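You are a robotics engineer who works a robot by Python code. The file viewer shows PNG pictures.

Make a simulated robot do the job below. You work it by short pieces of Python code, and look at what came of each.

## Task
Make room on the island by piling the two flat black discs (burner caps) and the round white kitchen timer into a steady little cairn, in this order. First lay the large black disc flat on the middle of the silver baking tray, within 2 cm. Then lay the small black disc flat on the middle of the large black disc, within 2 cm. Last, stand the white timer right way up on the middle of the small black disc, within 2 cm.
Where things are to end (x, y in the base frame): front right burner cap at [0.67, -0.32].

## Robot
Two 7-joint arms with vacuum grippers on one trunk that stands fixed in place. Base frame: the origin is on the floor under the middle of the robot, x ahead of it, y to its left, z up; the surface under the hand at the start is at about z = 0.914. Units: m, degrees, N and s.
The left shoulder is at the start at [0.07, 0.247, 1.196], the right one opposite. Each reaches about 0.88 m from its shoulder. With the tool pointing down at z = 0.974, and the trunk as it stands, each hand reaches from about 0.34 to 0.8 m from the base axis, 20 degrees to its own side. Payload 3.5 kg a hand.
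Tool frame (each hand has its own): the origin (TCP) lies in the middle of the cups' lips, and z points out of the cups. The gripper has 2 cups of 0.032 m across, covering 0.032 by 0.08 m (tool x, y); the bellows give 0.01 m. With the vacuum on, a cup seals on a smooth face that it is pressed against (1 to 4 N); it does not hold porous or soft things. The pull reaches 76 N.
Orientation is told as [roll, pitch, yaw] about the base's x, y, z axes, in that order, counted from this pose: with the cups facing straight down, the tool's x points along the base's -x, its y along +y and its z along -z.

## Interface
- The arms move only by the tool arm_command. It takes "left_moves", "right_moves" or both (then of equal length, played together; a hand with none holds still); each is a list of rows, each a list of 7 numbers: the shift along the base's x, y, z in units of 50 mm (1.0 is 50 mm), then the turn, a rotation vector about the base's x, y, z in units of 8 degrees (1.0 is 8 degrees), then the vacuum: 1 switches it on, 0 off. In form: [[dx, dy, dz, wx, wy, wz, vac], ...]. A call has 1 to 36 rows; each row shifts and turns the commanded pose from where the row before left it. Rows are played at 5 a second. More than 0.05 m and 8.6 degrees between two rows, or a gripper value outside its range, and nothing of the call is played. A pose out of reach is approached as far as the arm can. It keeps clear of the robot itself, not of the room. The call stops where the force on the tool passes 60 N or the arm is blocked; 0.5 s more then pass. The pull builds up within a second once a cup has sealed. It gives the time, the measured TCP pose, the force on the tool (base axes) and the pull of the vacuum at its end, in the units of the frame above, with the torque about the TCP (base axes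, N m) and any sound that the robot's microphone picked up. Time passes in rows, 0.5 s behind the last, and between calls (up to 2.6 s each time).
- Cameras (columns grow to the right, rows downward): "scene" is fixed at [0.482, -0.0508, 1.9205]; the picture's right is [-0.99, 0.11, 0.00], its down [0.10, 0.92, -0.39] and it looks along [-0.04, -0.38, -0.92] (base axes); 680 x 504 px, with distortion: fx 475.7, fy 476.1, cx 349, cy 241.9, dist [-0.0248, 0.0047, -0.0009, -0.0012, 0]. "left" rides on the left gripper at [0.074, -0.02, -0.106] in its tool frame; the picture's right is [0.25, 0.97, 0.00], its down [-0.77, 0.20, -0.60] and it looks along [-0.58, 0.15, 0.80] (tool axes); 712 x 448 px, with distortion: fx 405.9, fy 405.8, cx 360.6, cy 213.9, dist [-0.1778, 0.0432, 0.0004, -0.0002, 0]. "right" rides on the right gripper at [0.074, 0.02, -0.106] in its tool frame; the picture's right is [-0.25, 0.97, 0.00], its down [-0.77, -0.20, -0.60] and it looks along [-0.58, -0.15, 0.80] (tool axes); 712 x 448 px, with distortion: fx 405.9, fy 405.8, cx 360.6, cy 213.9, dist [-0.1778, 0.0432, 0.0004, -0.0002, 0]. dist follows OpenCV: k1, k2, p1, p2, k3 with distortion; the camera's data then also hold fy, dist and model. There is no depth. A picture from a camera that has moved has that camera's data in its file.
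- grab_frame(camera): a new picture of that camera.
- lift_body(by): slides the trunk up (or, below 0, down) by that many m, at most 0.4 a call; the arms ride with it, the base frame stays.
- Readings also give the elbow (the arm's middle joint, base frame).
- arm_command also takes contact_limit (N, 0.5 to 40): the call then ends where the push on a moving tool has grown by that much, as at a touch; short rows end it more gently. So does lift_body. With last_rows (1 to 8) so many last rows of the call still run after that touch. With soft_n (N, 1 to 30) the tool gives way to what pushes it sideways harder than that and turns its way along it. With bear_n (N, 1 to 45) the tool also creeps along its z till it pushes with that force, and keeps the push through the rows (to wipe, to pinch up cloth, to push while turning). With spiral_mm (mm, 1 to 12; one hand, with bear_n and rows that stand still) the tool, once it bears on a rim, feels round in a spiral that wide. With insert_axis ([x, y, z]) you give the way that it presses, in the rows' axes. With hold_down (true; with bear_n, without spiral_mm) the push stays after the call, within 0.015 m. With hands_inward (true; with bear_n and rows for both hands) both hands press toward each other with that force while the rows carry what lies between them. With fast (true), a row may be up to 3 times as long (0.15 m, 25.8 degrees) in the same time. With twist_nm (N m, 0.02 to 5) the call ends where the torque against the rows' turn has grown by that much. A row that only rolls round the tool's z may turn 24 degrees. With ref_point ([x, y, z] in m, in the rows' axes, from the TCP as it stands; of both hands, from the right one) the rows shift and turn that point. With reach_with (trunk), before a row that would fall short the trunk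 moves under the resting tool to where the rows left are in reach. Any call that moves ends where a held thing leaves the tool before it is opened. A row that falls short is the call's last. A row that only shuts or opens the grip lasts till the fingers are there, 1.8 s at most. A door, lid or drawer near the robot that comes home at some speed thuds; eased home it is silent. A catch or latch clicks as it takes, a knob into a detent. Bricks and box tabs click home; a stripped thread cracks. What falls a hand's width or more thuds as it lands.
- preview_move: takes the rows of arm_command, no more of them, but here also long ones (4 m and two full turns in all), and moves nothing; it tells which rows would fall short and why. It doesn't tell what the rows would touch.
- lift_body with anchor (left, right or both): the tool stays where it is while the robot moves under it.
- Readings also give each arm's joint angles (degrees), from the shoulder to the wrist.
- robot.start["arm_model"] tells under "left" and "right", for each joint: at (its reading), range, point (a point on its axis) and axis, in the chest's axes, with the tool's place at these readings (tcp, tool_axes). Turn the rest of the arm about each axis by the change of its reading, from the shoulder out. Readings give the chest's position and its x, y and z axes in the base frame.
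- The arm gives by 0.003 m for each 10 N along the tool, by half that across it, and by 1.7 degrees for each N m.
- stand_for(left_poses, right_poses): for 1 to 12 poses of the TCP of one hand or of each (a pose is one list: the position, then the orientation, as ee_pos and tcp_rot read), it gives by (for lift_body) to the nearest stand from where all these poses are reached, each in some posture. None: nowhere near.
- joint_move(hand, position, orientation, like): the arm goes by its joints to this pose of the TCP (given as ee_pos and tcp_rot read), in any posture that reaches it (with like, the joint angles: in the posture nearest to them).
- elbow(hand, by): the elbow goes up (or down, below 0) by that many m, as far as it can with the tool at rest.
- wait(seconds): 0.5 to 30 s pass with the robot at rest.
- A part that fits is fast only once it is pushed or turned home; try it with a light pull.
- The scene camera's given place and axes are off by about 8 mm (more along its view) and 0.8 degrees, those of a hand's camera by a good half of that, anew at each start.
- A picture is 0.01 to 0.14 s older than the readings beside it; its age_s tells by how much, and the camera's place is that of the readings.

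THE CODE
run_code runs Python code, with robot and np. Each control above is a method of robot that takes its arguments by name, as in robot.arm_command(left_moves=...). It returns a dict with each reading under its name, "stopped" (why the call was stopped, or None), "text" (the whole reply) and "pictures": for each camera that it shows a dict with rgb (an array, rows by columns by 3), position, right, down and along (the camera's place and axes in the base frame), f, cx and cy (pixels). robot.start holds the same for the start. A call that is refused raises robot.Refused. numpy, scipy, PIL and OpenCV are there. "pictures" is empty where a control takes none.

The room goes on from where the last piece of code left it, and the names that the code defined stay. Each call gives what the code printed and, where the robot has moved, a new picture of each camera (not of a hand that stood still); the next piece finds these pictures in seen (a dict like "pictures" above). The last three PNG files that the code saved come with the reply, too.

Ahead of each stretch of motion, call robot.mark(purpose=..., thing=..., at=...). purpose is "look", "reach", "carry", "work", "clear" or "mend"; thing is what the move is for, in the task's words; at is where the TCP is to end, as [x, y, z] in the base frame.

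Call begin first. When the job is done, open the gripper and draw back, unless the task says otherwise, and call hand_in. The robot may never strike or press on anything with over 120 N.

Request:
begin()

```text
The code runs in /workdir/runs/start0.
time_s: 0.0
left_ee_pos: [0.4555, -0.0542, 1.1451]
left_tcp_rot: [-0.1, 0.0, 0.0]
left_contact_force: [0.9, 0.8, -0.1]
left_torque: [0.02, 0.02, 0.03]
left_pull: 0.0
left_joint angles: [143.6, -6.4, 58.5, 92.9, 47.1, -51.2, 14.2]
left_elbow: [0.2936, 0.1819, 1.469]
right_ee_pos: [0.3439, -0.5341, 1.1602]
right_tcp_rot: [0.0, -0.1, -0.1]
right_contact_force: [-0.3, -0.7, 0.0]
right_torque: [-0.01, 0.02, 0.01]
right_pull: 0.0
right_joint angles: [154.1, 0.0, -66.3, 113.5, -37.5, -49.0, -33.8]
right_elbow: [0.237, -0.276, 1.5122]
trunk travel left (down, up): [-0.692, 0.148]
chest position: [-0.0005, -0.0007, 1.1957]
chest axes: [[1.0, -0.0002, -0.0001], [0.0002, 1.0, 0.0002], [0.0001, -0.0002, 1.0]]
at 0 s; pictures: scene, right, left
```

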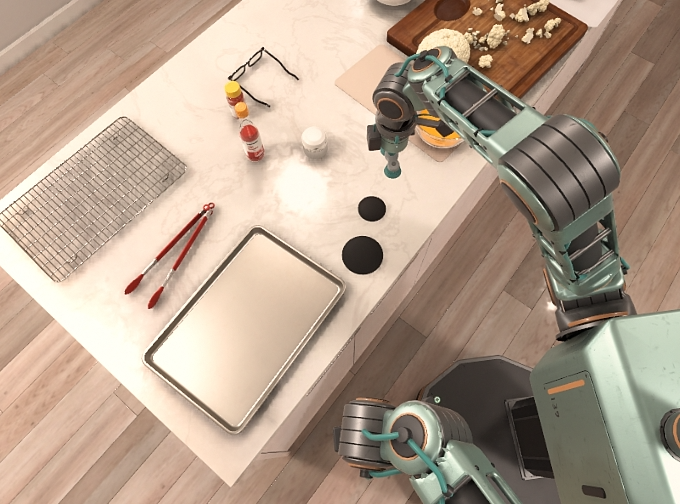

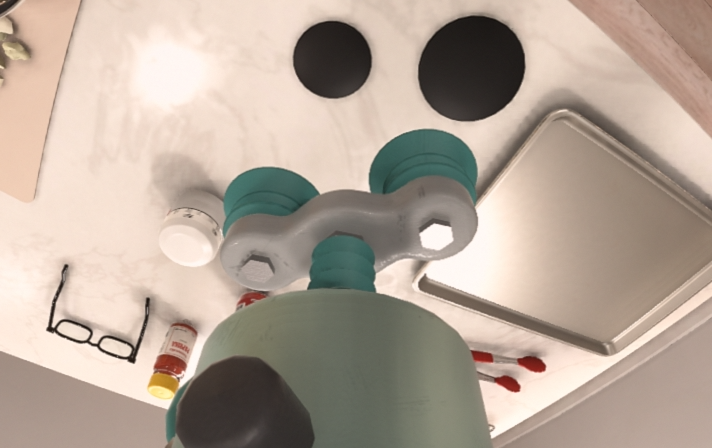

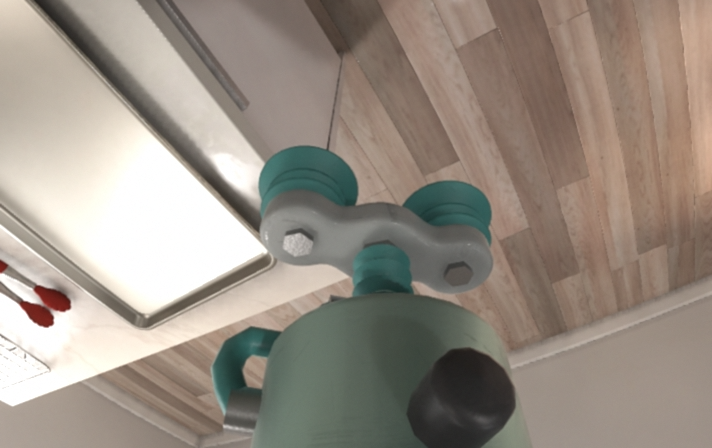

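```python
import cv2, json
from PIL import Image
S=robot.start
print(S.keys())
for k,p in S['pictures'].items():
    print(k,{a:(b if a!='rgb' else b.shape) for a,b in p.items()})
print(S['arm_model'])
P0=S['pictures']
def save(p,name,box=None,sc=2):
    im=p['rgb'] if isinstance(p,dict) else p
    if box: im=im[box[1]:box[3],box[0]:box[2]]
    Image.fromarray(cv2.resize(np.ascontiguousarray(im),None,fx=sc,fy=sc,interpolation=cv2.INTER_CUBIC)).save(name)
save(P0['scene'],'a.png',(120,100,440,450),4)
save(P0['right'],'b.png',None,2)
save(P0['right'],'c.png',(130,150,270,290),7)
```

```text
dict_keys(['stopped', 'text', 'time_s', 'left_ee_pos', 'left_tcp_rot', 'left_contact_force', 'left_torque', 'left_pull', 'left_joint angles', 'left_elbow', 'right_ee_pos', 'right_tcp_rot', 'right_contact_force', 'right_torque', 'right_pull', 'right_joint angles', 'right_elbow', 'trunk travel left (down, up)', 'chest position', 'chest axes', 'pictures', 'arm_model'])
scene {'position': array([ 0.482 , -0.0508,  1.9205]), 'right': array([-0.9938,  0.1112,  0.    ]), 'down': array([ 0.1026,  0.917 , -0.3855]), 'along': array([-0.0429, -0.3832, -0.9227]), 'f': 475.7, 'cx': 349.0, 'cy': 241.9, 'fy': 476.1, 'dist': array([-0.0248,  0.0047, -0.0009, -0.0012,  0.    ]), 'model': 'radial', 'age_s': 0.122, 'rgb': (504, 680, 3)}
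right {'position': array([ 0.2675, -0.5159,  1.2668]), 'right': array([ 2.532e-01,  9.674e-01, -2.000e-04]), 'down': array([ 0.7716, -0.2018,  0.6033]), 'along': array([ 0.5836, -0.1529, -0.7975]), 'f': 405.9, 'cx': 360.6, 'cy': 213.9, 'fy': 405.8, 'dist': array([-0.1778,  0.0432,  0.0004, -0.0002,  0.    ]), 'model': 'radial', 'age_s': 0.111, 'rgb': (448, 712, 3)}
left {'position': array([ 0.3807, -0.072 ,  1.2509]), 'right': array([-0.2522,  0.9677,  0.0011]), 'down': array([0.7718, 0.2005, 0.6035]), 'along': array([ 0.5838,  0.1531, -0.7974]), 'f': 405.9, 'cx': 360.6, 'cy': 213.9, 'fy': 405.8, 'dist': array([-0.1778,  0.0432,  0.0004, -0.0002,  0.    ]), 'model': 'radial', 'age_s': 0.121, 'rgb': (448, 712, 3)}
{'left': {'at': [143.59, -6.37, 58.48, 92.95, 47.07, -51.15, 14.21], 'range': [[-66.0, 170.0], [-23.0, 147.0], [-147.0, 147.0], [2.0, 144.0], [-84.0, 84.0], [-115.0, 115.0], [-172.0, 172.0]], 'point': [[0.0699, 0.1744, 0.0001], [0.0699, 0.2469, 0.0], [0.1331, 0.235, 0.0858], [0.2919, 0.181, 0.2738], [0.3963, -0.039, 0.1887], [0.4549, -0.0539, 0.14], [0.4549, -0.054, 0.085]], 'axis': [[0.0, -1.0, 0.0002], [-0.8049, 0.0001, 0.5935], [-0.5898, 0.1108, -0.7999], [0.7206, 0.5194, -0.4593], [0.6078, -0.1542, 0.779], [-0.2463, -0.9692, 0.0003], [-0.0002, 0.0004, 1.0]], 'slides': [False, False, False, False, False, False, False], 'tcp': [0.4549, -0.054, -0.05], 'tool_axes': [[-1.0, 0.0008, -0.0002], [0.0008, 1.0, -0.0004], [0.0002, -0.0004, -1.0]]}, 'right': {'at': [154.09, -0.02, -66.3, 113.54, -37.55, -49.0, -33.83], 'range': [[-66.0, 170.0], [-23.0, 147.0], [-147.0, 147.0], [2.0, 144.0], [-84.0, 84.0], [-115.0, 115.0], [-172.0, 172.0]], 'point': [[0.0699, -0.174, 0.0001], [0.0699, -0.2465, 0.0001], [0.1167, -0.2465, 0.0965], [0.2371, -0.2748, 0.316], [0.2943, -0.5011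, 0.2064], [0.343, -0.5338, 0.1554], [0.343, -0.5339, 0.1004]], 'axis': [[0.0, -1.0, 0.0002], [0.8996, -0.0001, -0.4368], [0.4368, 0.0006, 0.8996], [0.8236, 0.4019, -0.4002], [-0.5449, 0.3652, -0.7548], [-0.5572, -0.8304, 0.0005], [-0.0001, -0.0005, -1.0]], 'slides': [False, False, False, False, False, False, False], 'tcp': [0.343, -0.5339, -0.0346], 'tool_axes': [[-1.0, 0.0005, 0.0001], [0.0005, 1.0, -0.0005], [-0.0001, -0.0005, -1.0]]}}
at 0 s; pictures: a.png, b.png, c.png
```

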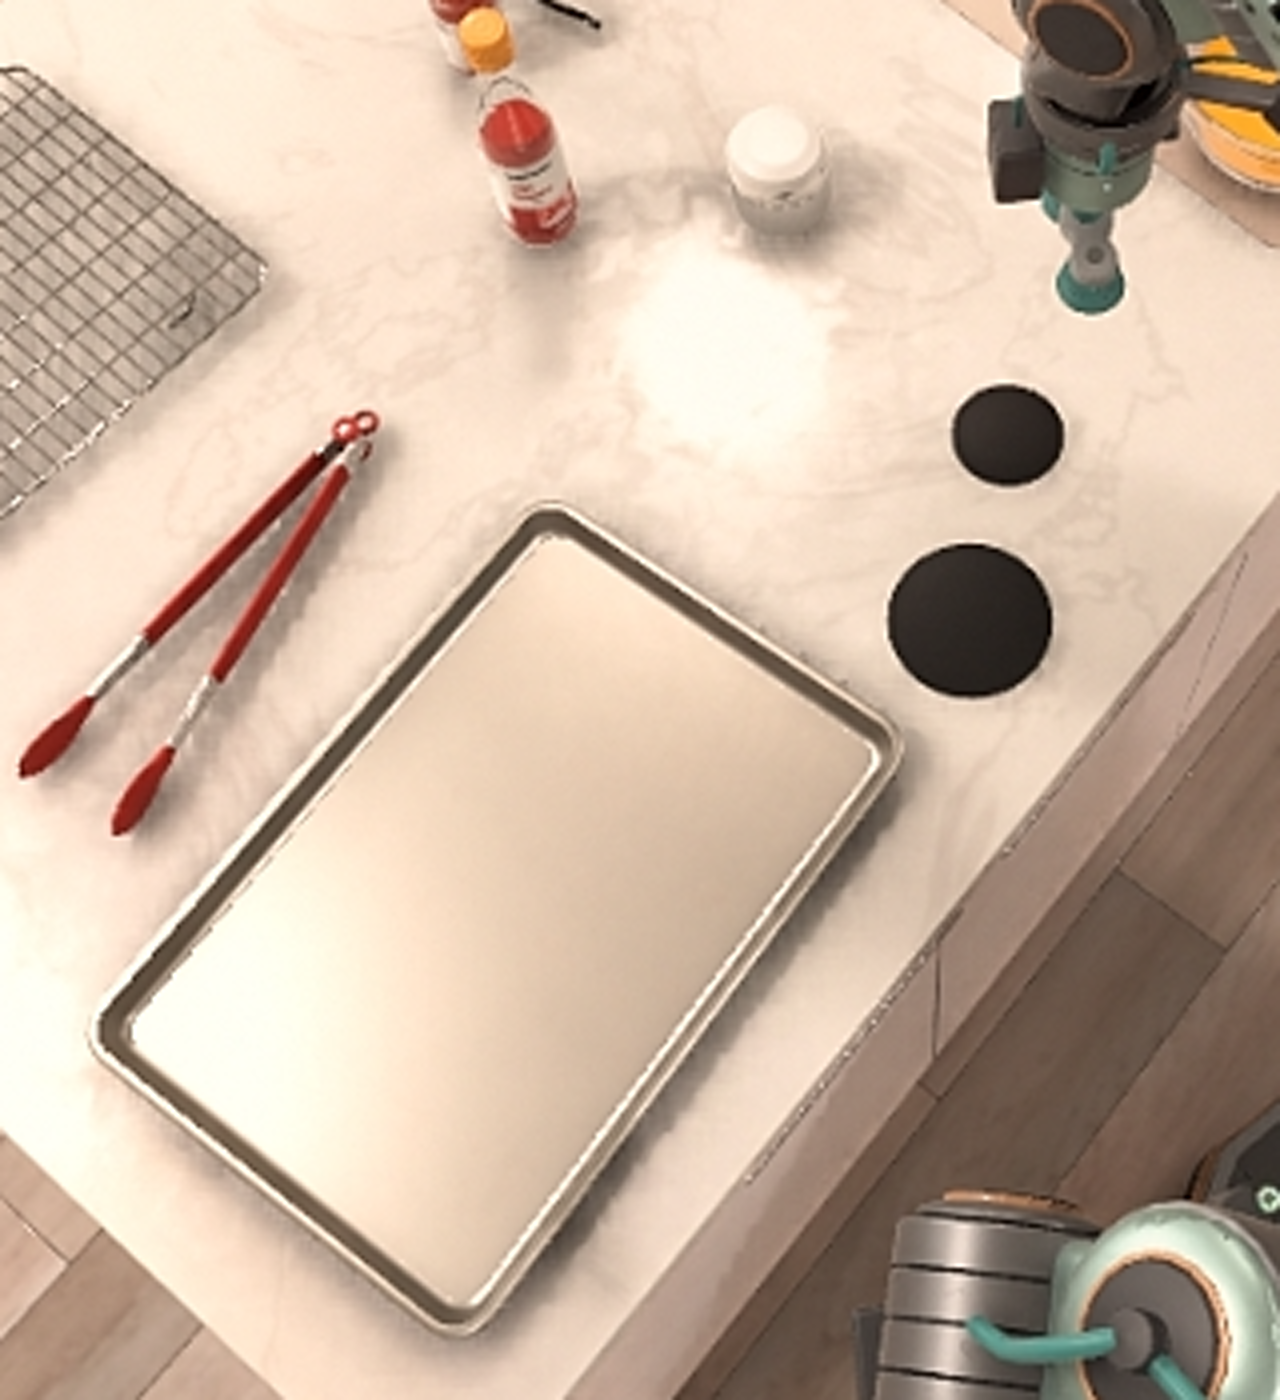

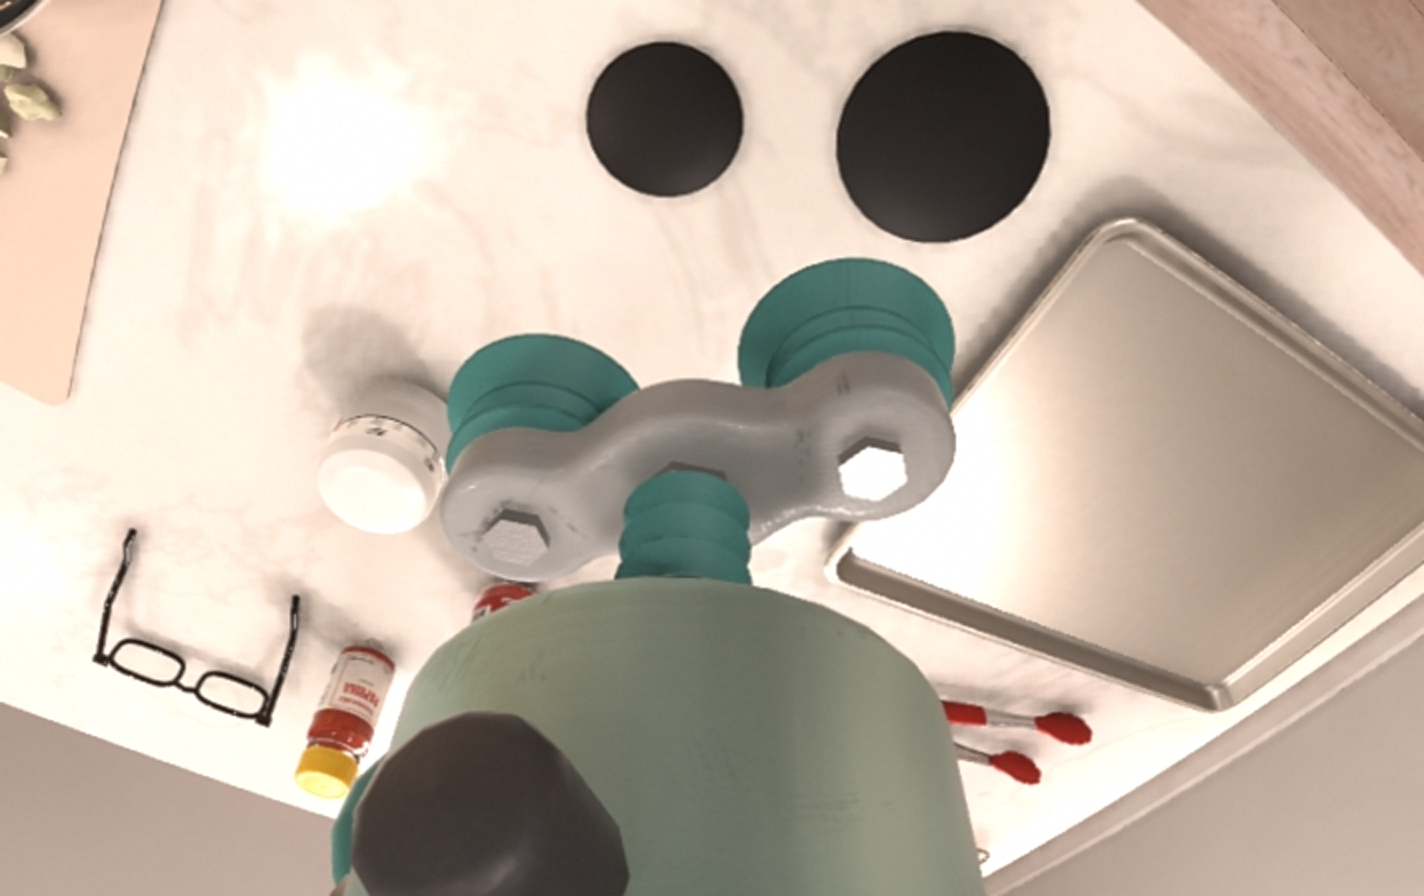

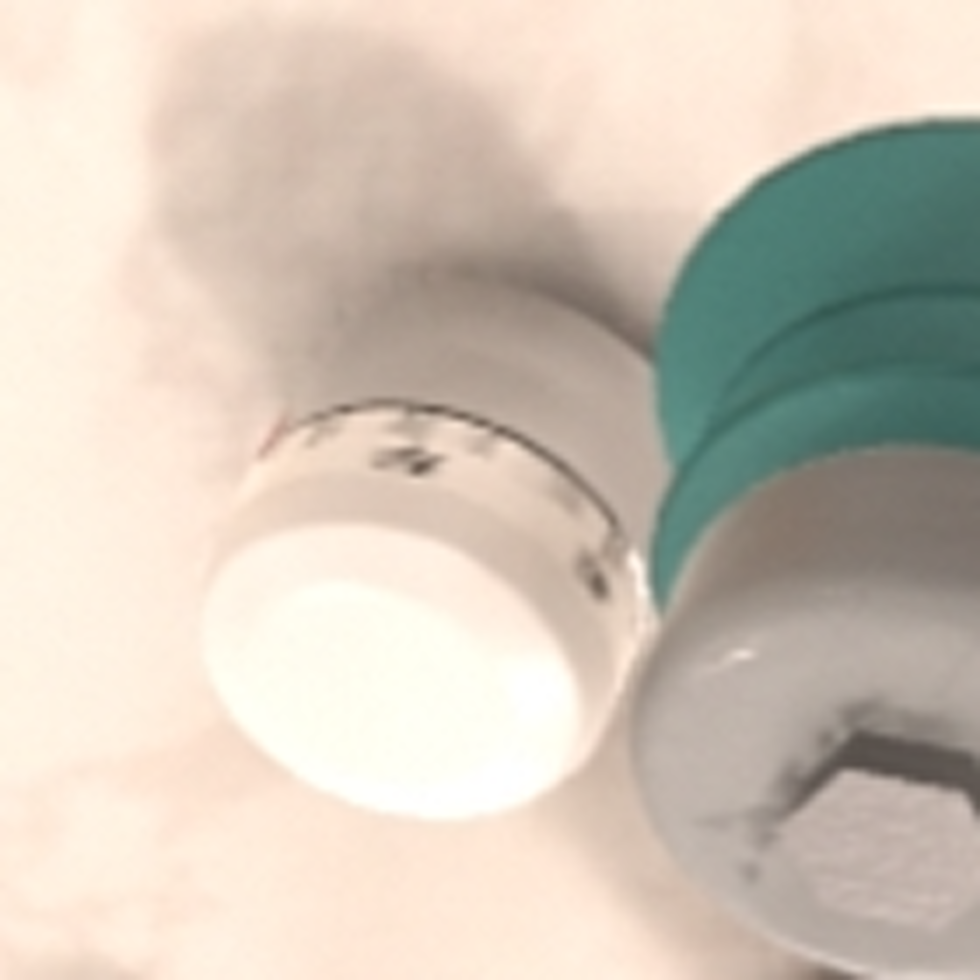

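```python
from scipy.optimize import least_squares
def KK(p): return np.array([[p['f'],0,p['cx']],[0,p['fy'],p['cy']],[0,0,1.]])
def RR(p): return np.array([p['right'],p['down'],p['along']])
def rays(p,uv):
    uv=np.array(uv,float).reshape(-1,1,2)
    n=cv2.undistortPointsIter(uv,KK(p),np.array(p['dist']),None,None,(3,100,1e-10)).reshape(-1,2)
    d=np.c_[n,np.ones(len(n))]@RR(p)
    return d/np.linalg.norm(d,axis=1)[:,None]
def onz(p,uv,z):
    d=rays(p,uv); return p['position']+d*((z-p['position'][2])/d[:,2])[:,None]
def proj(p,X):
    X=np.array(X,float).reshape(-1,3); c=(X-p['position'])@RR(p).T
    return cv2.projectPoints(c,np.zeros(3),np.zeros(3),KK(p),np.array(p['dist']))[0].reshape(-1,2)
def tri(obs):
    A=np.zeros((3,3));b=np.zeros(3)
    for p,uv in obs:
        d=rays(p,uv)[0];M=np.eye(3)-np.outer(d,d);A+=M;b+=M@p['position']
    X=np.linalg.solve(A,b); return X,[np.round(proj(p,X)[0]-uv,1) for p,uv in obs]
def darkcont(p,uv,th=110):
    g=cv2.cvtColor(p['rgb'],cv2.COLOR_RGB2GRAY); s=4
    g=cv2.resize(g,None,fx=s,fy=s,interpolation=cv2.INTER_CUBIC)
    n,l=cv2.connectedComponents((g<th).astype(np.uint8))
    m=(l==l[int(uv[1]*s),int(uv[0]*s)]).astype(np.uint8)
    c=max(cv2.findContours(m,cv2.RETR_EXTERNAL,cv2.CHAIN_APPROX_NONE)[0],key=len).reshape(-1,2)
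    return (c+.5)/s-.5
def circ(xy):
    A=np.c_[2*xy[:,0],2*xy[:,1],np.ones(len(xy))];s=np.linalg.lstsq(A,(xy[:,:2]**2).sum(1),rcond=None)[0]
    r=np.sqrt(s[2]+s[0]**2+s[1]**2);return np.round([s[0],s[1],r,np.std(np.hypot(*(xy[:,:2]-s[:2]).T)-r)],4)
sc,rc,lc=P0['scene'],P0['right'],P0['left']
for nm,a,b in [('big',(362,255),(471,68)),('small',(372,209),(332,59))]:
    for z in (0.914,0.92,0.93):
        print(nm,z,circ(onz(sc,darkcont(sc,a,130),z)),circ(onz(rc,darkcont(rc,b,130),z)))
# tray corners outer
cs=np.array([(548,490),(915,738),(464,1346),(78,1040)])/4+(120,100)-.375
for z in (0.914,0.93,0.94):
    X=onz(sc,cs,z);print(z,X.round(3),X.mean(0))
print('timer',tri([(sc,(120+773/4,100+148/4)),(rc,(130+392/7,150+685/7))]))
print(tri([(sc,(120+550/4,100+502/4)),(rc,(826/2,574/2))]))
print(tri([(sc,(120+903/4,100+740/4)),(rc,(1124/2,218/2))]))
print(tri([(sc,(120+89/4,100+1040/4)),(rc,(1218/2,711/2)),(lc,(144,330))]))
print(tri([(sc,(120+464/4,100+1336/4)),(lc,(277,262))]))
save(sc,'a.png',(285,110,345,175),14)
save(lc,'b.png',None,2)
```

```text
big 0.914 [ 4.090e-01 -4.347e-01  4.680e-02  2.000e-04] [ 3.968e-01 -4.480e-01  4.840e-02  2.000e-04]
big 0.92 [ 4.094e-01 -4.324e-01  4.650e-02  2.000e-04] [ 3.946e-01 -4.491e-01  4.760e-02  2.000e-04]
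big 0.93 [ 4.101e-01 -4.286e-01  4.610e-02  2.000e-04] [ 3.909e-01 -4.510e-01  4.620e-02  2.000e-04]
small 0.914 [ 3.727e-01 -5.483e-01  3.310e-02  3.000e-04] [ 3.584e-01 -5.653e-01  3.420e-02  2.000e-04]
small 0.92 [ 3.734e-01 -5.453e-01  3.290e-02  3.000e-04] [ 3.568e-01 -5.645e-01  3.360e-02  2.000e-04]
small 0.93 [ 3.744e-01 -5.404e-01  3.260e-02  3.000e-04] [ 3.542e-01 -5.631e-01  3.270e-02  2.000e-04]
0.914 [[ 0.644 -0.542  0.914]
 [ 0.448 -0.368  0.914]
 [ 0.703 -0.082  0.914]
 [ 0.9   -0.253  0.914]] [ 0.67366746 -0.3113661   0.914     ]
0.93 [[ 0.641 -0.535  0.93 ]
 [ 0.448 -0.363  0.93 ]
 [ 0.699 -0.081  0.93 ]
 [ 0.894 -0.249  0.93 ]] [ 0.67062058 -0.30722396  0.93      ]
0.94 [[ 0.64  -0.53   0.94 ]
 [ 0.449 -0.36   0.94 ]
 [ 0.697 -0.081  0.94 ]
 [ 0.889 -0.247  0.94 ]] [ 0.66871629 -0.30463513  0.94      ]
timer (array([ 0.49120335, -0.75378921,  0.95122068]), [array([ 0. , -5.5]), array([11.4, -5.5])])
(array([ 0.64520915, -0.540881  ,  0.91703502]), [array([-1.6, -3.3]), array([ 4.8, -4.8])])
(array([ 0.45295379, -0.3660242 ,  0.91505066]), [array([0.4, 0.2]), array([-0.6,  1.1])])
(array([ 0.8963715 , -0.25511554,  0.92250588]), [array([-2.9, -2.5]), array([ 3.6, -3.8]), array([-1.2, -0.6])])
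(array([ 0.69715897, -0.08377417,  0.93589907]), [array([0. , 0.7]), array([-1.1, -0.2])])
at 0 s; pictures: a.png, b.png
```

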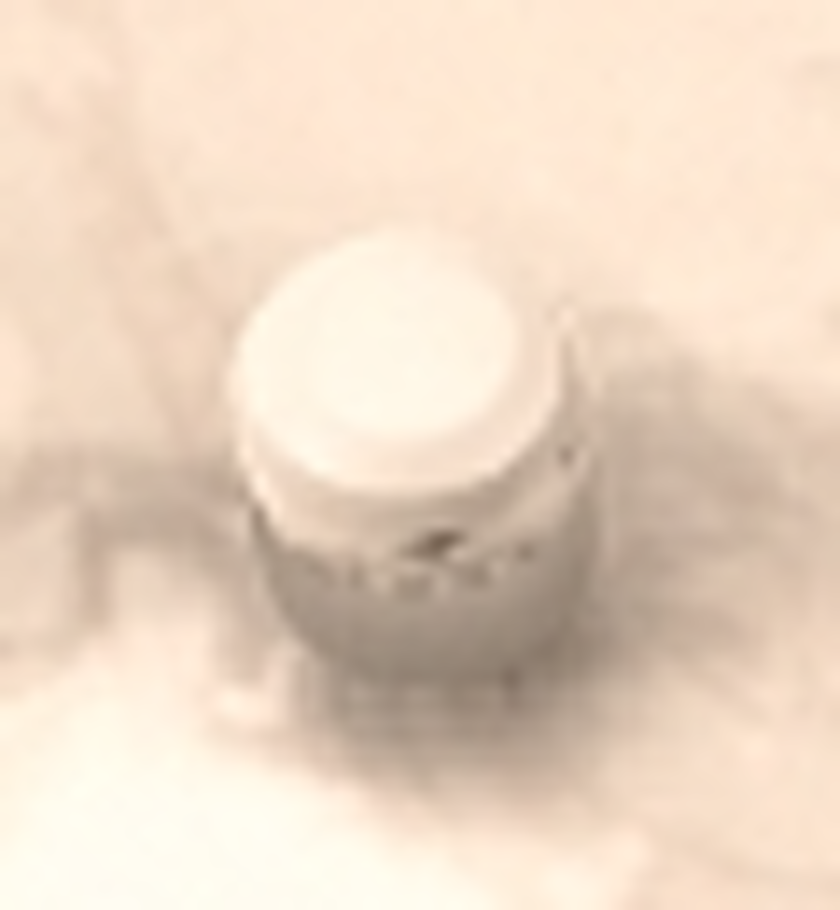

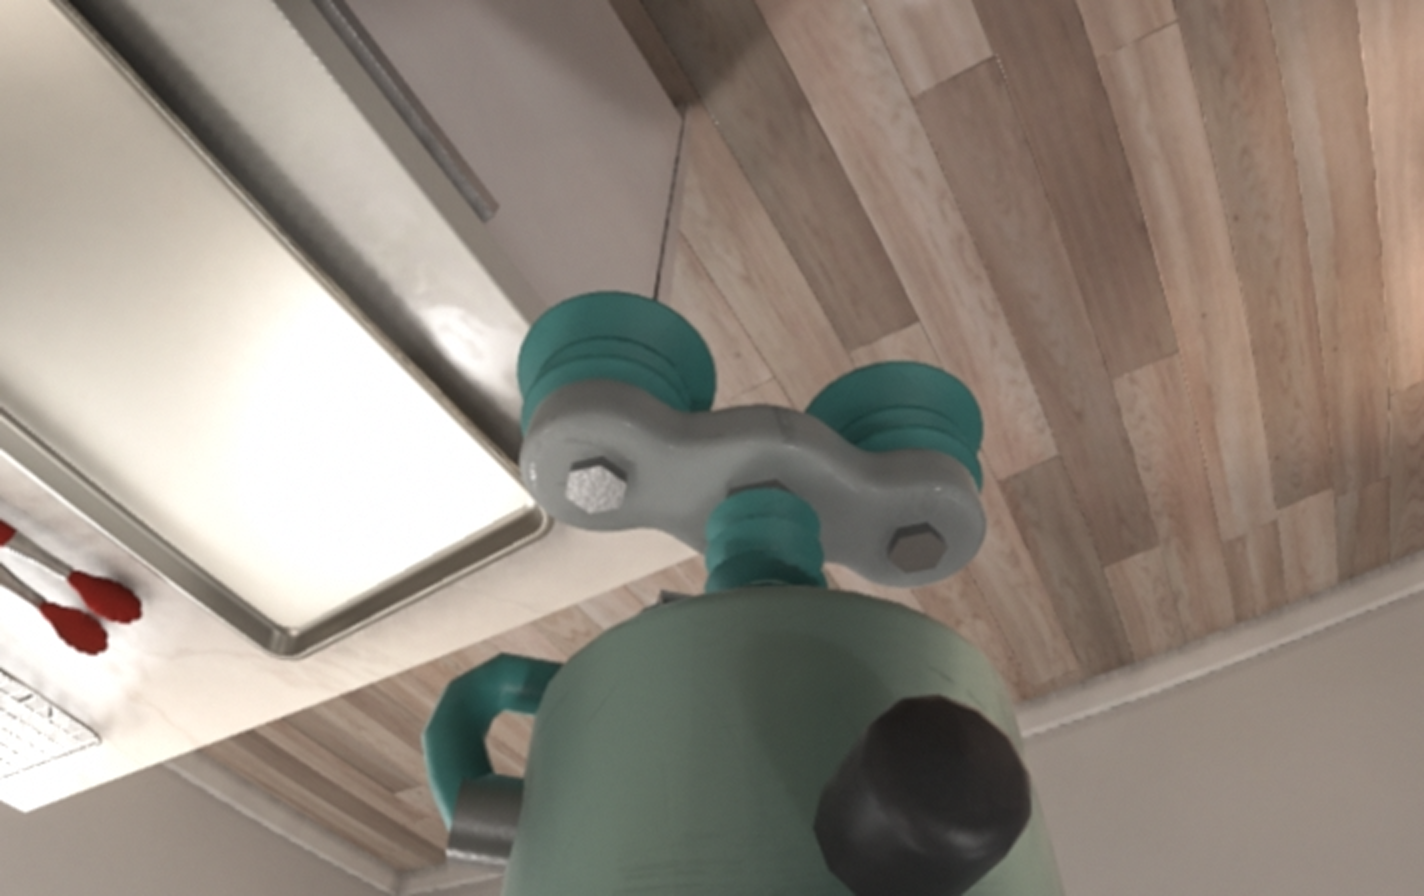

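```python
from scipy.spatial.transform import Rotation as Ro
R0=np.diag([-1.,1,-1])
def toolR(rot): return Ro.from_euler('xyz',rot,degrees=True).as_matrix()@R0
def ring(c,r,R=np.eye(3),n=90):
    t=np.linspace(0,2*np.pi,n);return np.array(c)+np.c_[r*np.cos(t),r*np.sin(t),0*t]@R.T
def overlay(p,curves,name,box=None,sc=3):
    im=p['rgb']; box=box or (0,0,im.shape[1],im.shape[0])
    im=cv2.resize(np.ascontiguousarray(im[box[1]:box[3],box[0]:box[2]]),None,fx=sc,fy=sc,interpolation=cv2.INTER_CUBIC)
    for X in curves:
        uv=(proj(p,X)-box[:2]+.5)*sc-.5
        if len(uv)==1: cv2.circle(im,tuple(np.round(uv[0]).astype(int)),3,(255,0,0),-1)
        else: cv2.polylines(im,[np.round(uv*16).astype(np.int32)],False,(255,0,0),1,cv2.LINE_AA,4)
    Image.fromarray(im).save(name)
def cups(r,h):
    R=toolR(r[h+'_tcp_rot']);T=np.array(r[h+'_ee_pos'])
    return [ring(T+R@np.array([0,s*.024,0]),.016,R) for s in (1,-1)]
overlay(rc,cups(S,'right'),'a.png',(200,110,500,300),5)
overlay(sc,cups(S,'right'),'b.png',(355,110,430,190),12)
overlay(lc,cups(S,'left'),'c.png',(230,110,530,300),5)
```

```text
at 0 s; pictures: a.png, b.png, c.png
```

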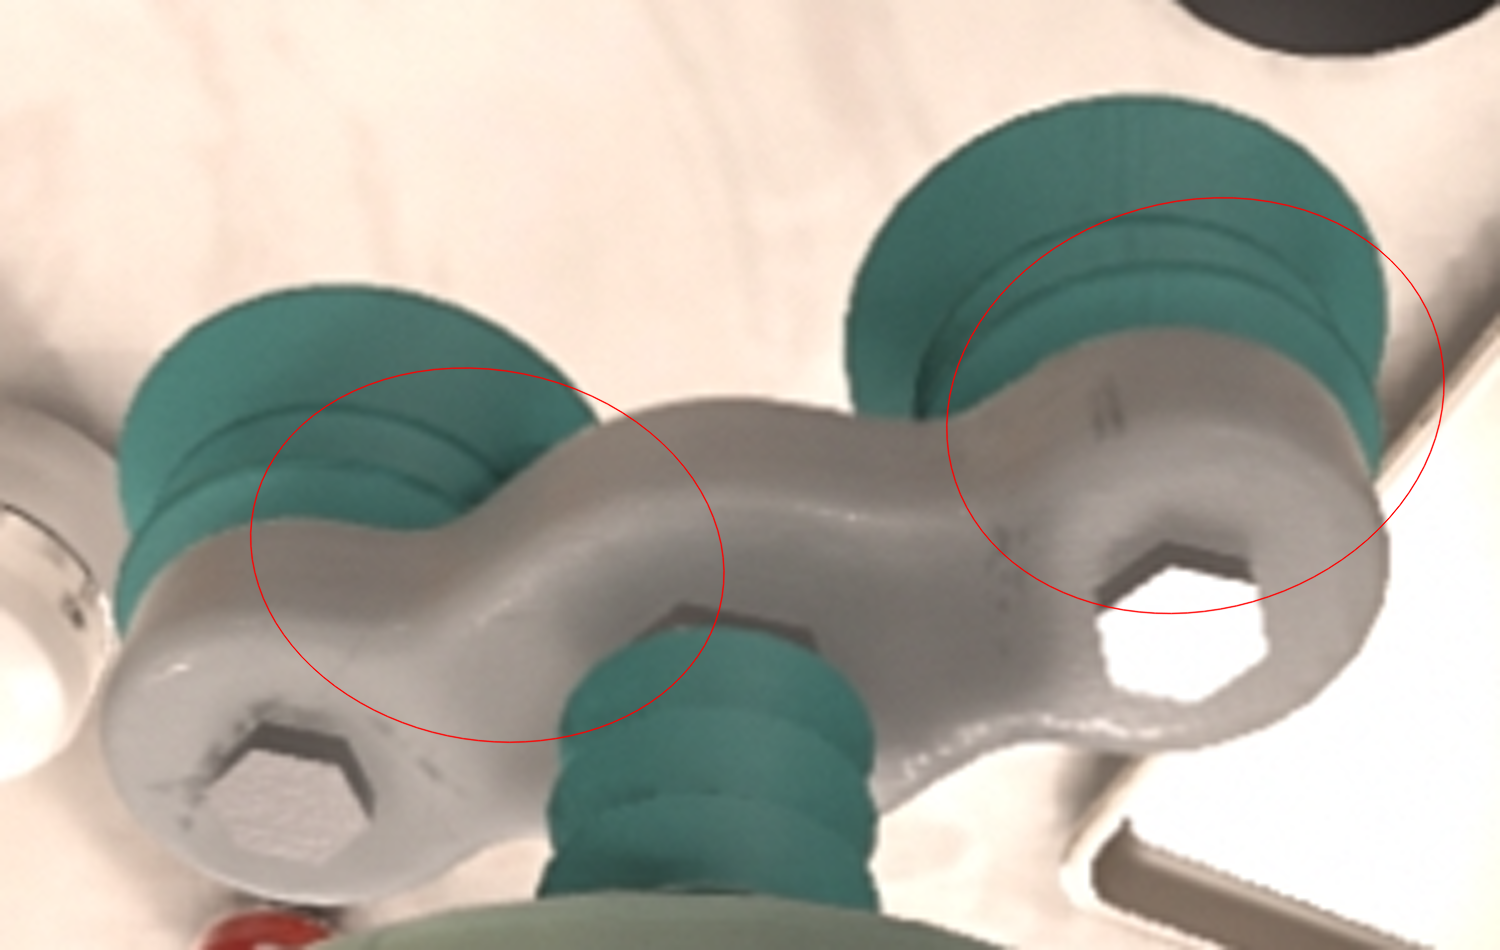

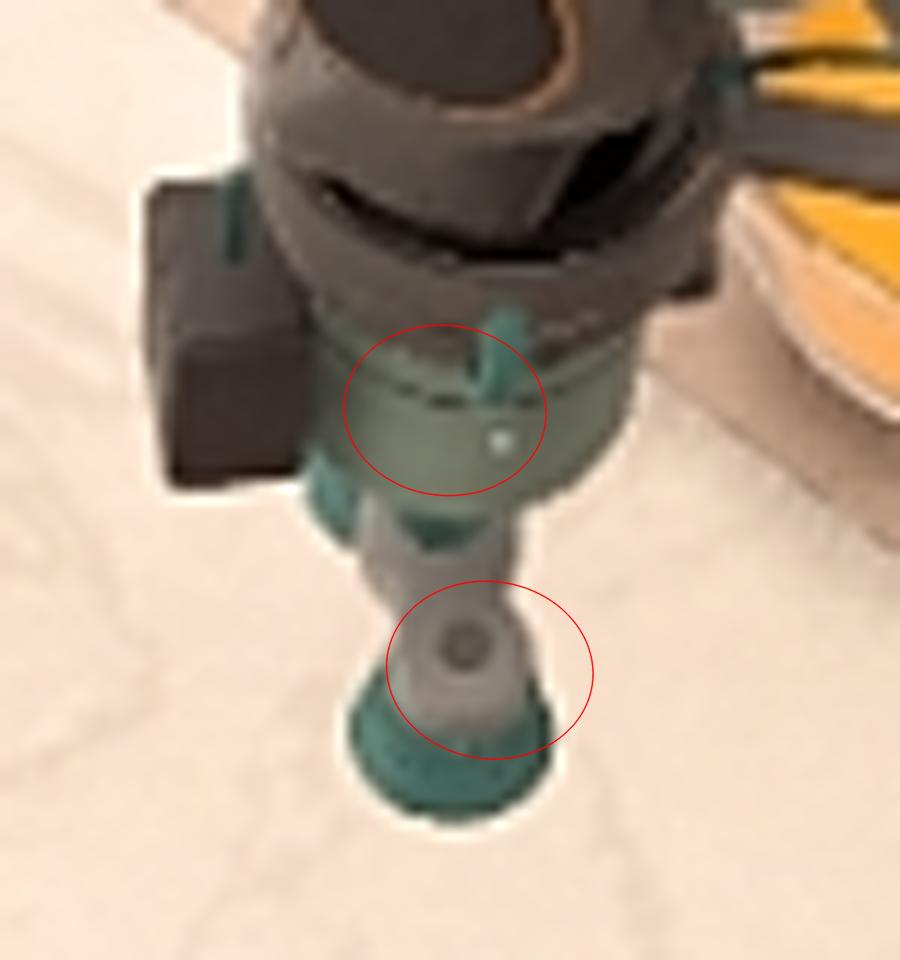

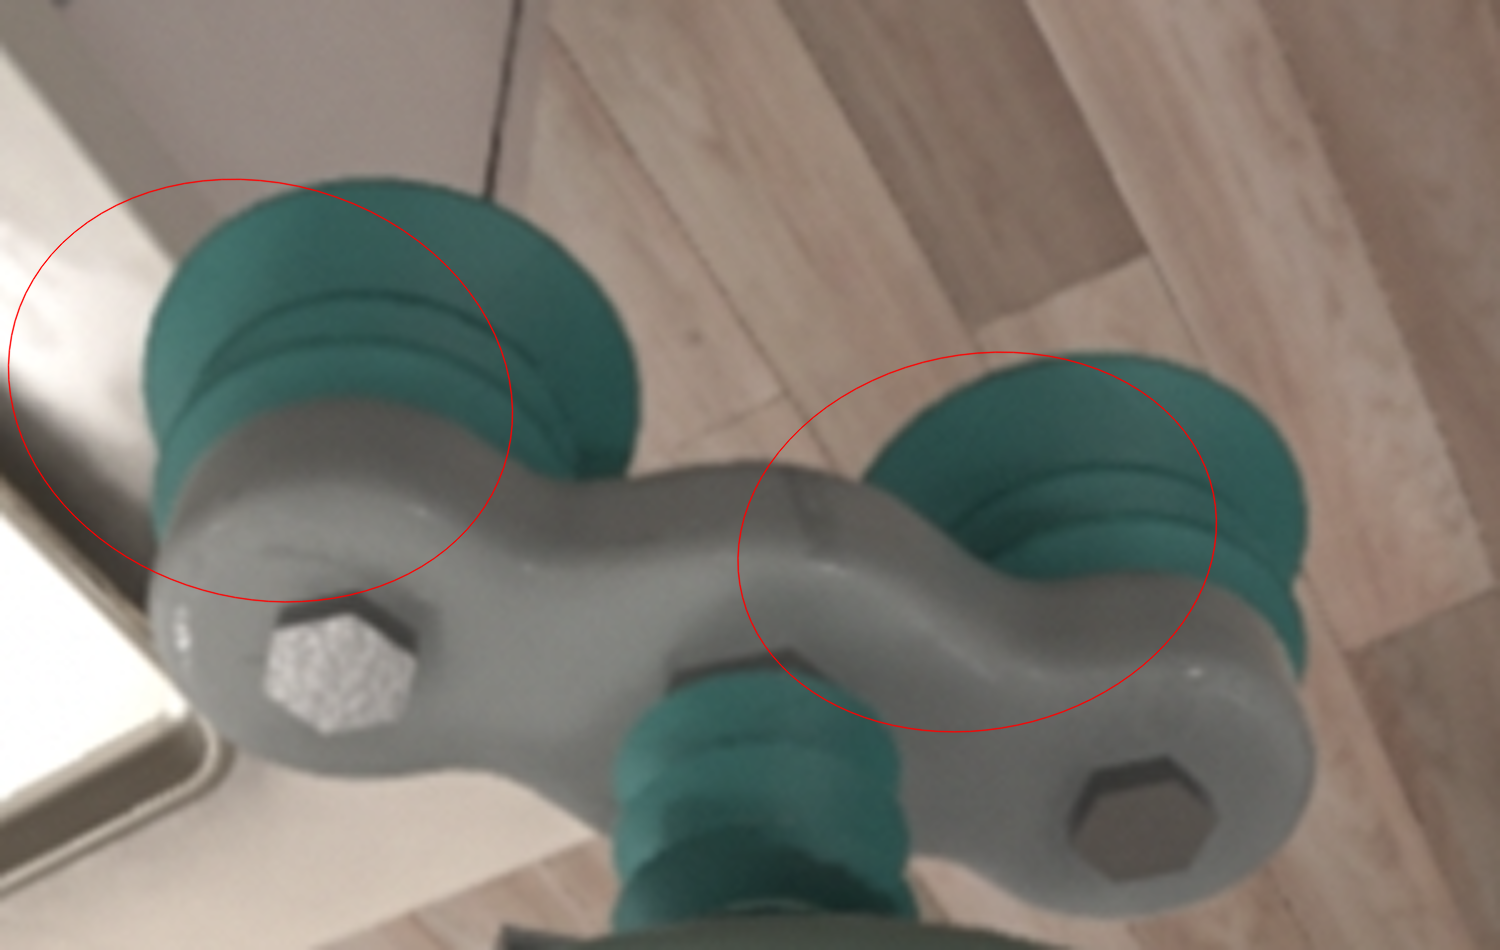

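```python
from scipy.ndimage import map_coordinates
def edge_pts(p,pts,chan=0,w=3):
    # refine an ordered polyline onto the strongest edge along its normals
    pts=np.array(pts,float); im=p['rgb'][:,:,chan].astype(float)
    t=np.gradient(pts,axis=0); n=np.c_[-t[:,1],t[:,0]]; n/=np.linalg.norm(n,axis=1)[:,None]
    s=np.arange(-w,w+.01,.1); out=[]
    for q,m in zip(pts,n):
        u=q+s[:,None]*m; v=map_coordinates(im,[u[:,1],u[:,0]],order=3,mode='nearest')
        out.append(u[np.argmax(np.abs(np.gradient(v)))])
    return np.array(out)
def fromz(pts,box,s): return (np.array(pts,float)+.5)/s-.5+box[:2]
rA=edge_pts(rc,fromz([(851,398),(845,340),(865,255),(920,175),(1000,122),(1070,100),(1140,93),(1220,106),(1300,150),(1360,212),(1385,290)],(200,110),5))
rB=edge_pts(rc,fromz([(122,510),(119,460),(140,390),(190,332),(260,295),(340,283),(420,295),(500,328),(560,373),(592,412)],(200,110),5))
lB=edge_pts(lc,fromz([(145,410),(146,345),(175,275),(230,218),(300,186),(380,177),(450,188),(530,222),(595,280),(632,350),(638,420)],(230,110),5))
lA=edge_pts(lc,fromz([(872,472),(920,420),(990,375),(1060,355),(1130,353),(1200,372),(1260,412),(1298,470),(1307,530)],(230,110),5))
sA=edge_pts(sc,fromz([(366,688),(349,730),(358,775),(400,811),(455,823),(510,808),(546,772),(553,730)],(355,110),12),w=1.5)
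def corr(p,e):
    q=dict(p); R=RR(p); q['position']=p['position']+R.T@e[:3]
    R2=Ro.from_rotvec(e[3:]).as_matrix().T@R
    q['right'],q['down'],q['along']=R2; return q
def circres(p,uv,c,r,n=np.array([0,0,1.])):
    d=rays(p,uv); t=((c-p['position'])@n)/(d@n); X=p['position']+d*t[:,None]
    return (np.linalg.norm(X-c,axis=1)-r)/t*p['f']
def cupc(r,h,s): return np.array(r[h+'_ee_pos'])+toolR(r[h+'_tcp_rot'])@np.array([0,s*.024,0])
def sub(c,n=24): return c[np.linspace(0,len(c)-1,n+1).astype(int)[:-1]]
# tray outer-edge points
trS=[fromz(a,(120,100),4) for a in ([(600,523),(700,593),(800,662),(870,710)],[(880,800),(780,932),(650,1103),(520,1278)],[(400,1309),(300,1228),(200,1147),(120,1082)],[(130,975),(250,833),(380,679),(490,549)])]
discobs={'big':[('scene',sc,sub(darkcont(sc,(362,255),130))),('right',rc,sub(darkcont(rc,(471,68),130)))],
         'small':[('scene',sc,sub(darkcont(sc,(372,209),130))),('right',rc,sub(darkcont(rc,(332,59),130)))]}
cupobs=[('right',rc,rA,cupc(S,'right',1)),('right',rc,rB,cupc(S,'right',-1)),('left',lc,lA,cupc(S,'left',1)),('left',lc,lB,cupc(S,'left',-1)),('scene',sc,sA,cupc(S,'right',1))]
ptobs=[[('scene',sc,fromz((396,362),(285,110),14)),('right',rc,fromz((392,672),(130,150),7))],
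 [('scene',sc,fromz((550,501),(120,100),4)),('right',rc,fromz((825,572),(0,0),2))],
 [('scene',sc,fromz((904,742),(120,100),4)),('right',rc,fromz((1126,218),(0,0),2))],
 [('scene',sc,fromz((88,1038),(120,100),4)),('right',rc,fromz((1219,711),(0,0),2)),('left',lc,fromz((288,658),(0,0),2))],
 [('scene',sc,fromz((462,1336),(120,100),4)),('left',lc,fromz((550,520),(0,0),2))]]
names=['scene','right','left']
def solve():
    x0=np.r_[np.zeros(18),.4,-.44,.921,.047,.365,-.555,.921,.033,np.concatenate([tri([(p,uv) for _,p,uv in o])[0] for o in ptobs])]
    def f(x):
        E={n:x[6*i:6*i+6] for i,n in enumerate(names)};r=[]
        r+= [E['scene'][:3]/[.006,.006,.01],E['scene'][3:]/np.radians(.6)]
        for h in ('right','left'): r+=[E[h][:3]/.004,E[h][3:]/np.radians(.4)]
        for n,p,uv,c in cupobs: r.append(circres(corr(p,E[n]),uv,c,.016)/(1.0 if n!='scene' else .7))
        for i,k in enumerate(('big','small')):
            d=x[18+4*i:22+4*i]; r.append([(d[2]-.920)/.004])
            for n,p,uv in discobs[k]: r.append(circres(corr(p,E[n]),uv,d[:3],d[3])/1.0)
        for i,o in enumerate(ptobs):
            for n,p,uv in o: r.append((proj(corr(p,E[n]),x[26+3*i:29+3*i])[0]-uv)/1.0)
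        return np.concatenate(r)
    s=least_squares(f,x0,x_scale=.01); x=s.x
    sd=np.sqrt(np.diag(np.linalg.inv(s.jac.T@s.jac)))
    E={n:x[6*i:6*i+6] for i,n in enumerate(names)}
    for n in names: print(n,(E[n][:3]*1e3).round(1),np.degrees(E[n][3:]).round(2))
    print('cost',s.cost,len(s.fun),'max',np.abs(s.fun).max()); print('discs',x[18:26].round(4),sd[18:26].round(4)); print(x[26:].reshape(-1,3).round(4))
    print('tray',x[29:41].reshape(-1,3).mean(0))
    return E,x
E,x=solve()
overlay(corr(rc,E['right']),cups(S,'right')+[ring(x[18:21],x[21]),ring(x[22:25],x[25])],'a.png',(200,0,560,300),4)
```

```text
scene [ 1.7 -1.7 -9. ] [0.49 0.16 0.4 ]
right [5.6 4.8 8.1] [ 0.17  0.34 -0.  ]
left [-7.   0.7 -4.5] [ 0.03 -0.27 -0.31]
cost 19.326272111010198 187 max 2.013939261551887
discs [ 0.403  -0.4439  0.9182  0.0474  0.3657 -0.5588  0.9181  0.0335] [0.0012 0.0011 0.0021 0.0003 0.0011 0.0013 0.0024 0.0003]
[[ 0.4859 -0.7454  0.9693]
 [ 0.6364 -0.5404  0.9334]
 [ 0.4487 -0.3691  0.9351]
 [ 0.8894 -0.2611  0.9318]
 [ 0.6981 -0.0944  0.9368]]
tray [ 0.66816655 -0.31625351  0.93428396]
at 0 s; pictures: a.png
```

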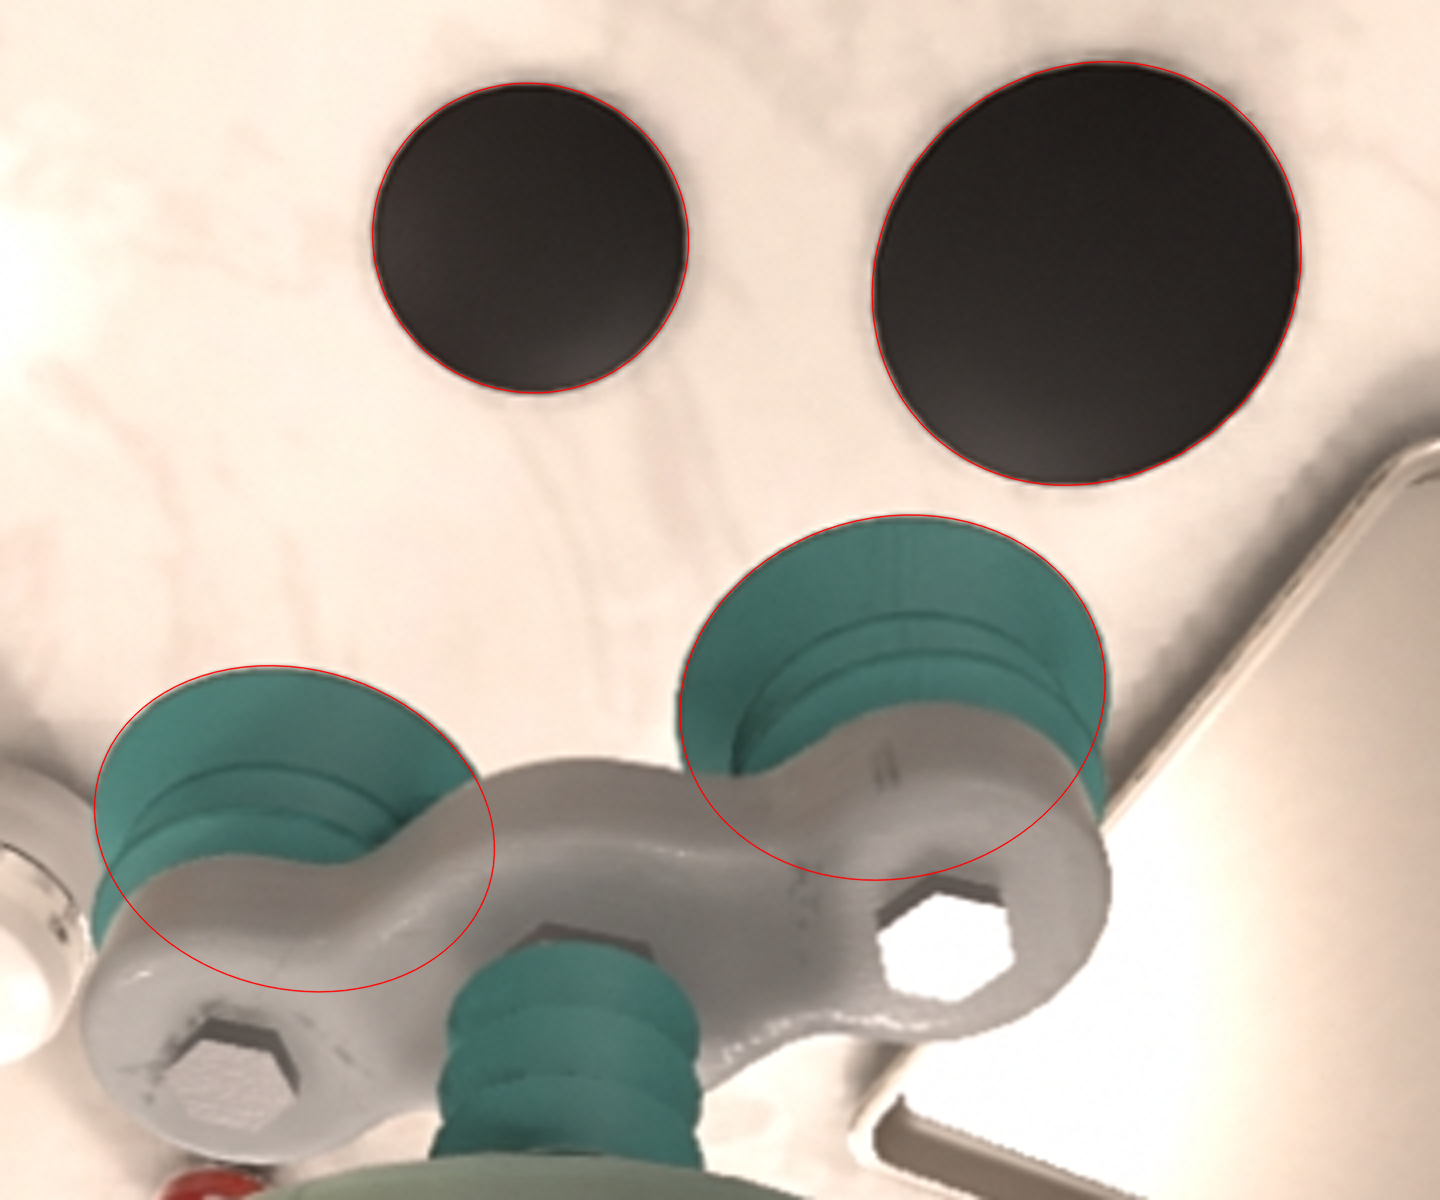

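```python
print(robot.stand_for(right_poses=[[.403,-.444,.92,0,0,0],[.668,-.317,.92,0,0,0],[.366,-.583,.92,0,0,0],[.668,-.341,1.05,0,0,0],[.486,-.769,.97,0,0,0],[.486,-.769,1.06,0,0,0]])['text'])
scc=corr(sc,E['scene'])
print('bottle base',onz(scc,[(255.5,152)],.914))
last=S
def path_rows(pts,vac,vmax=.04,n=None):
    # smooth Bezier path through control points, eased at both ends
    from scipy.special import comb
    pts=np.array(pts,float);m=len(pts)-1;t=np.linspace(0,1,400)
    C=sum(comb(m,i)*(t**i*(1-t)**(m-i))[:,None]*pts[i] for i in range(m+1))
    s=np.r_[0,np.cumsum(np.linalg.norm(np.diff(C,axis=0),axis=1))]
    n=n or max(3,int(np.ceil(s[-1]*1.5/vmax)))
    u=np.linspace(0,1,n+1);u=(3*u**2-2*u**3)*s[-1]
    W=np.c_[[np.interp(u,s,C[:,k]) for k in range(3)]].T
    return [[*map(float,d/.05),0,0,0,vac] for d in np.diff(W,axis=0)],W
def show(r):
    print({k:r[k] for k in ('stopped','time_s','right_ee_pos','right_tcp_rot','right_contact_force','right_torque','right_pull','right_joint angles','right_elbow') if k in r})
    for l in r['text'].splitlines():
        if not l.startswith(('left_','right_','chest','trunk','time_s')): print(l)
def go(rows,**k):
    global last
    last=robot.arm_command(right_moves=rows,**k);show(last);return last
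def pos(): return np.array(last['right_ee_pos'])
tgt=np.array([.403,-.444,.94])
rows,W=path_rows([pos(),[.403,-.444,1.06],tgt],0)
print(robot.preview_move(right_moves=rows)['text'])
robot.mark(purpose='reach',thing='large black disc',at=[.403,-.444,.92])
r1=go(rows)
```

```text
by: None
bottle base [[ 0.63451456 -0.75357508  0.914     ]]
every row is in reach
{'stopped': None, 'time_s': 2.5, 'right_ee_pos': [0.4012, -0.4443, 0.9396], 'right_tcp_rot': [0.0, 0.0, -0.1], 'right_contact_force': [-0.1, -1.5, -0.8], 'right_torque': [0.0, 0.0, 0.0], 'right_pull': 0.0, 'right_joint angles': [129.1, 1.0, -44.0, 120.9, -33.2, -14.6, -22.6], 'right_elbow': [0.3589, -0.2737, 1.4041]}
right joints allow a turn about the tool's z of: [200.0, -150.0]
at 2 s; pictures: scene, right
```

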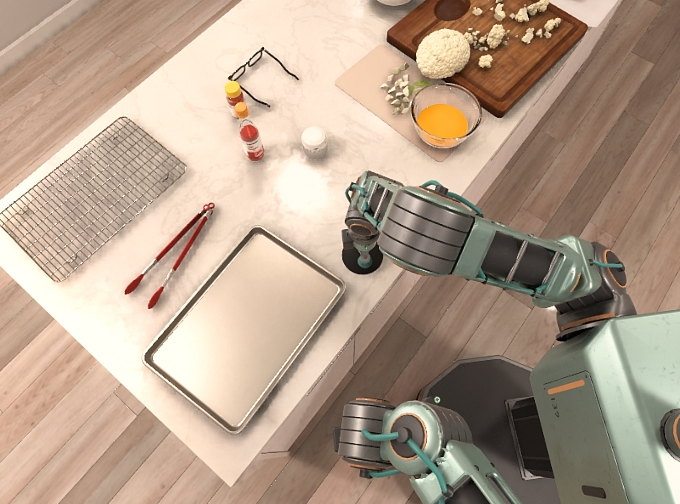

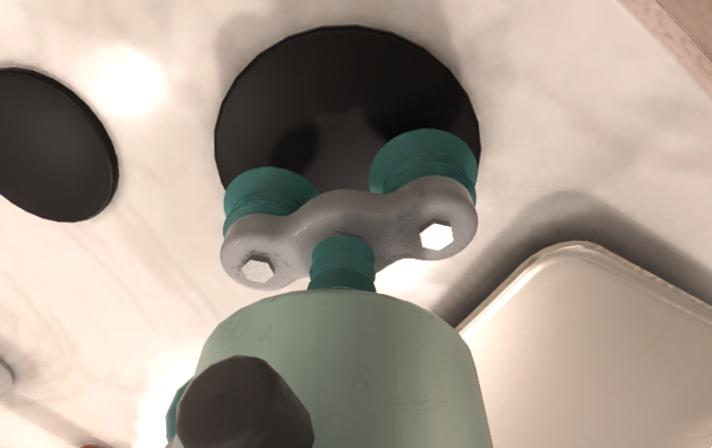

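```python
P1=dict(seen)
for ps in [[.403,-.444,.92,0,0,0],[.668,-.317,.92,0,0,0],[.366,-.583,.92,0,0,0],[.668,-.341,1.05,0,0,0],[.668,-.293,1.05,0,0,0],[.486,-.769,.97,0,0,0],[.486,-.769,1.06,0,0,0],[.486,-.721,.97,0,0,0],[.486,-.721,1.03,0,0,0]]:
    print(ps,robot.stand_for(right_poses=[ps])['text'], '|', robot.preview_move(right_moves=[[*map(float,(np.array(ps[:3])-pos())/.05),0,0,0,0]])['text'])
p=corr(P1['right'],E['right'])
q=dict(p);q['rgb']=(255*(p['rgb']/255.)**.5).astype(np.uint8)
overlay(q,[ring([.403,-.4439,z],.0472) for z in (.914,.921)]+[ring([.3657,-.5588,z],.033) for z in (.914,.921)],'a.png',(0,0,500,260),3)
save(q,'b.png',(0,0,500,260),3)
```

```text
[0.403, -0.444, 0.92, 0, 0, 0] by: 0.0 | every row is in reach
[0.668, -0.317, 0.92, 0, 0, 0] by: -0.1 | every row is in reach
[0.366, -0.583, 0.92, 0, 0, 0] by: 0.0 | every row is in reach
[0.668, -0.341, 1.05, 0, 0, 0] by: 0.0 | every row is in reach
[0.668, -0.293, 1.05, 0, 0, 0] by: 0.0 | every row is in reach
[0.486, -0.769, 0.97, 0, 0, 0] by: None | every row is in reach
[0.486, -0.769, 1.06, 0, 0, 0] by: None | every row is in reach
[0.486, -0.721, 0.97, 0, 0, 0] by: 0.0 | every row is in reach
[0.486, -0.721, 1.03, 0, 0, 0] by: 0.0 | every row is in reach
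at 2 s; pictures: scene, a.png, b.png
```

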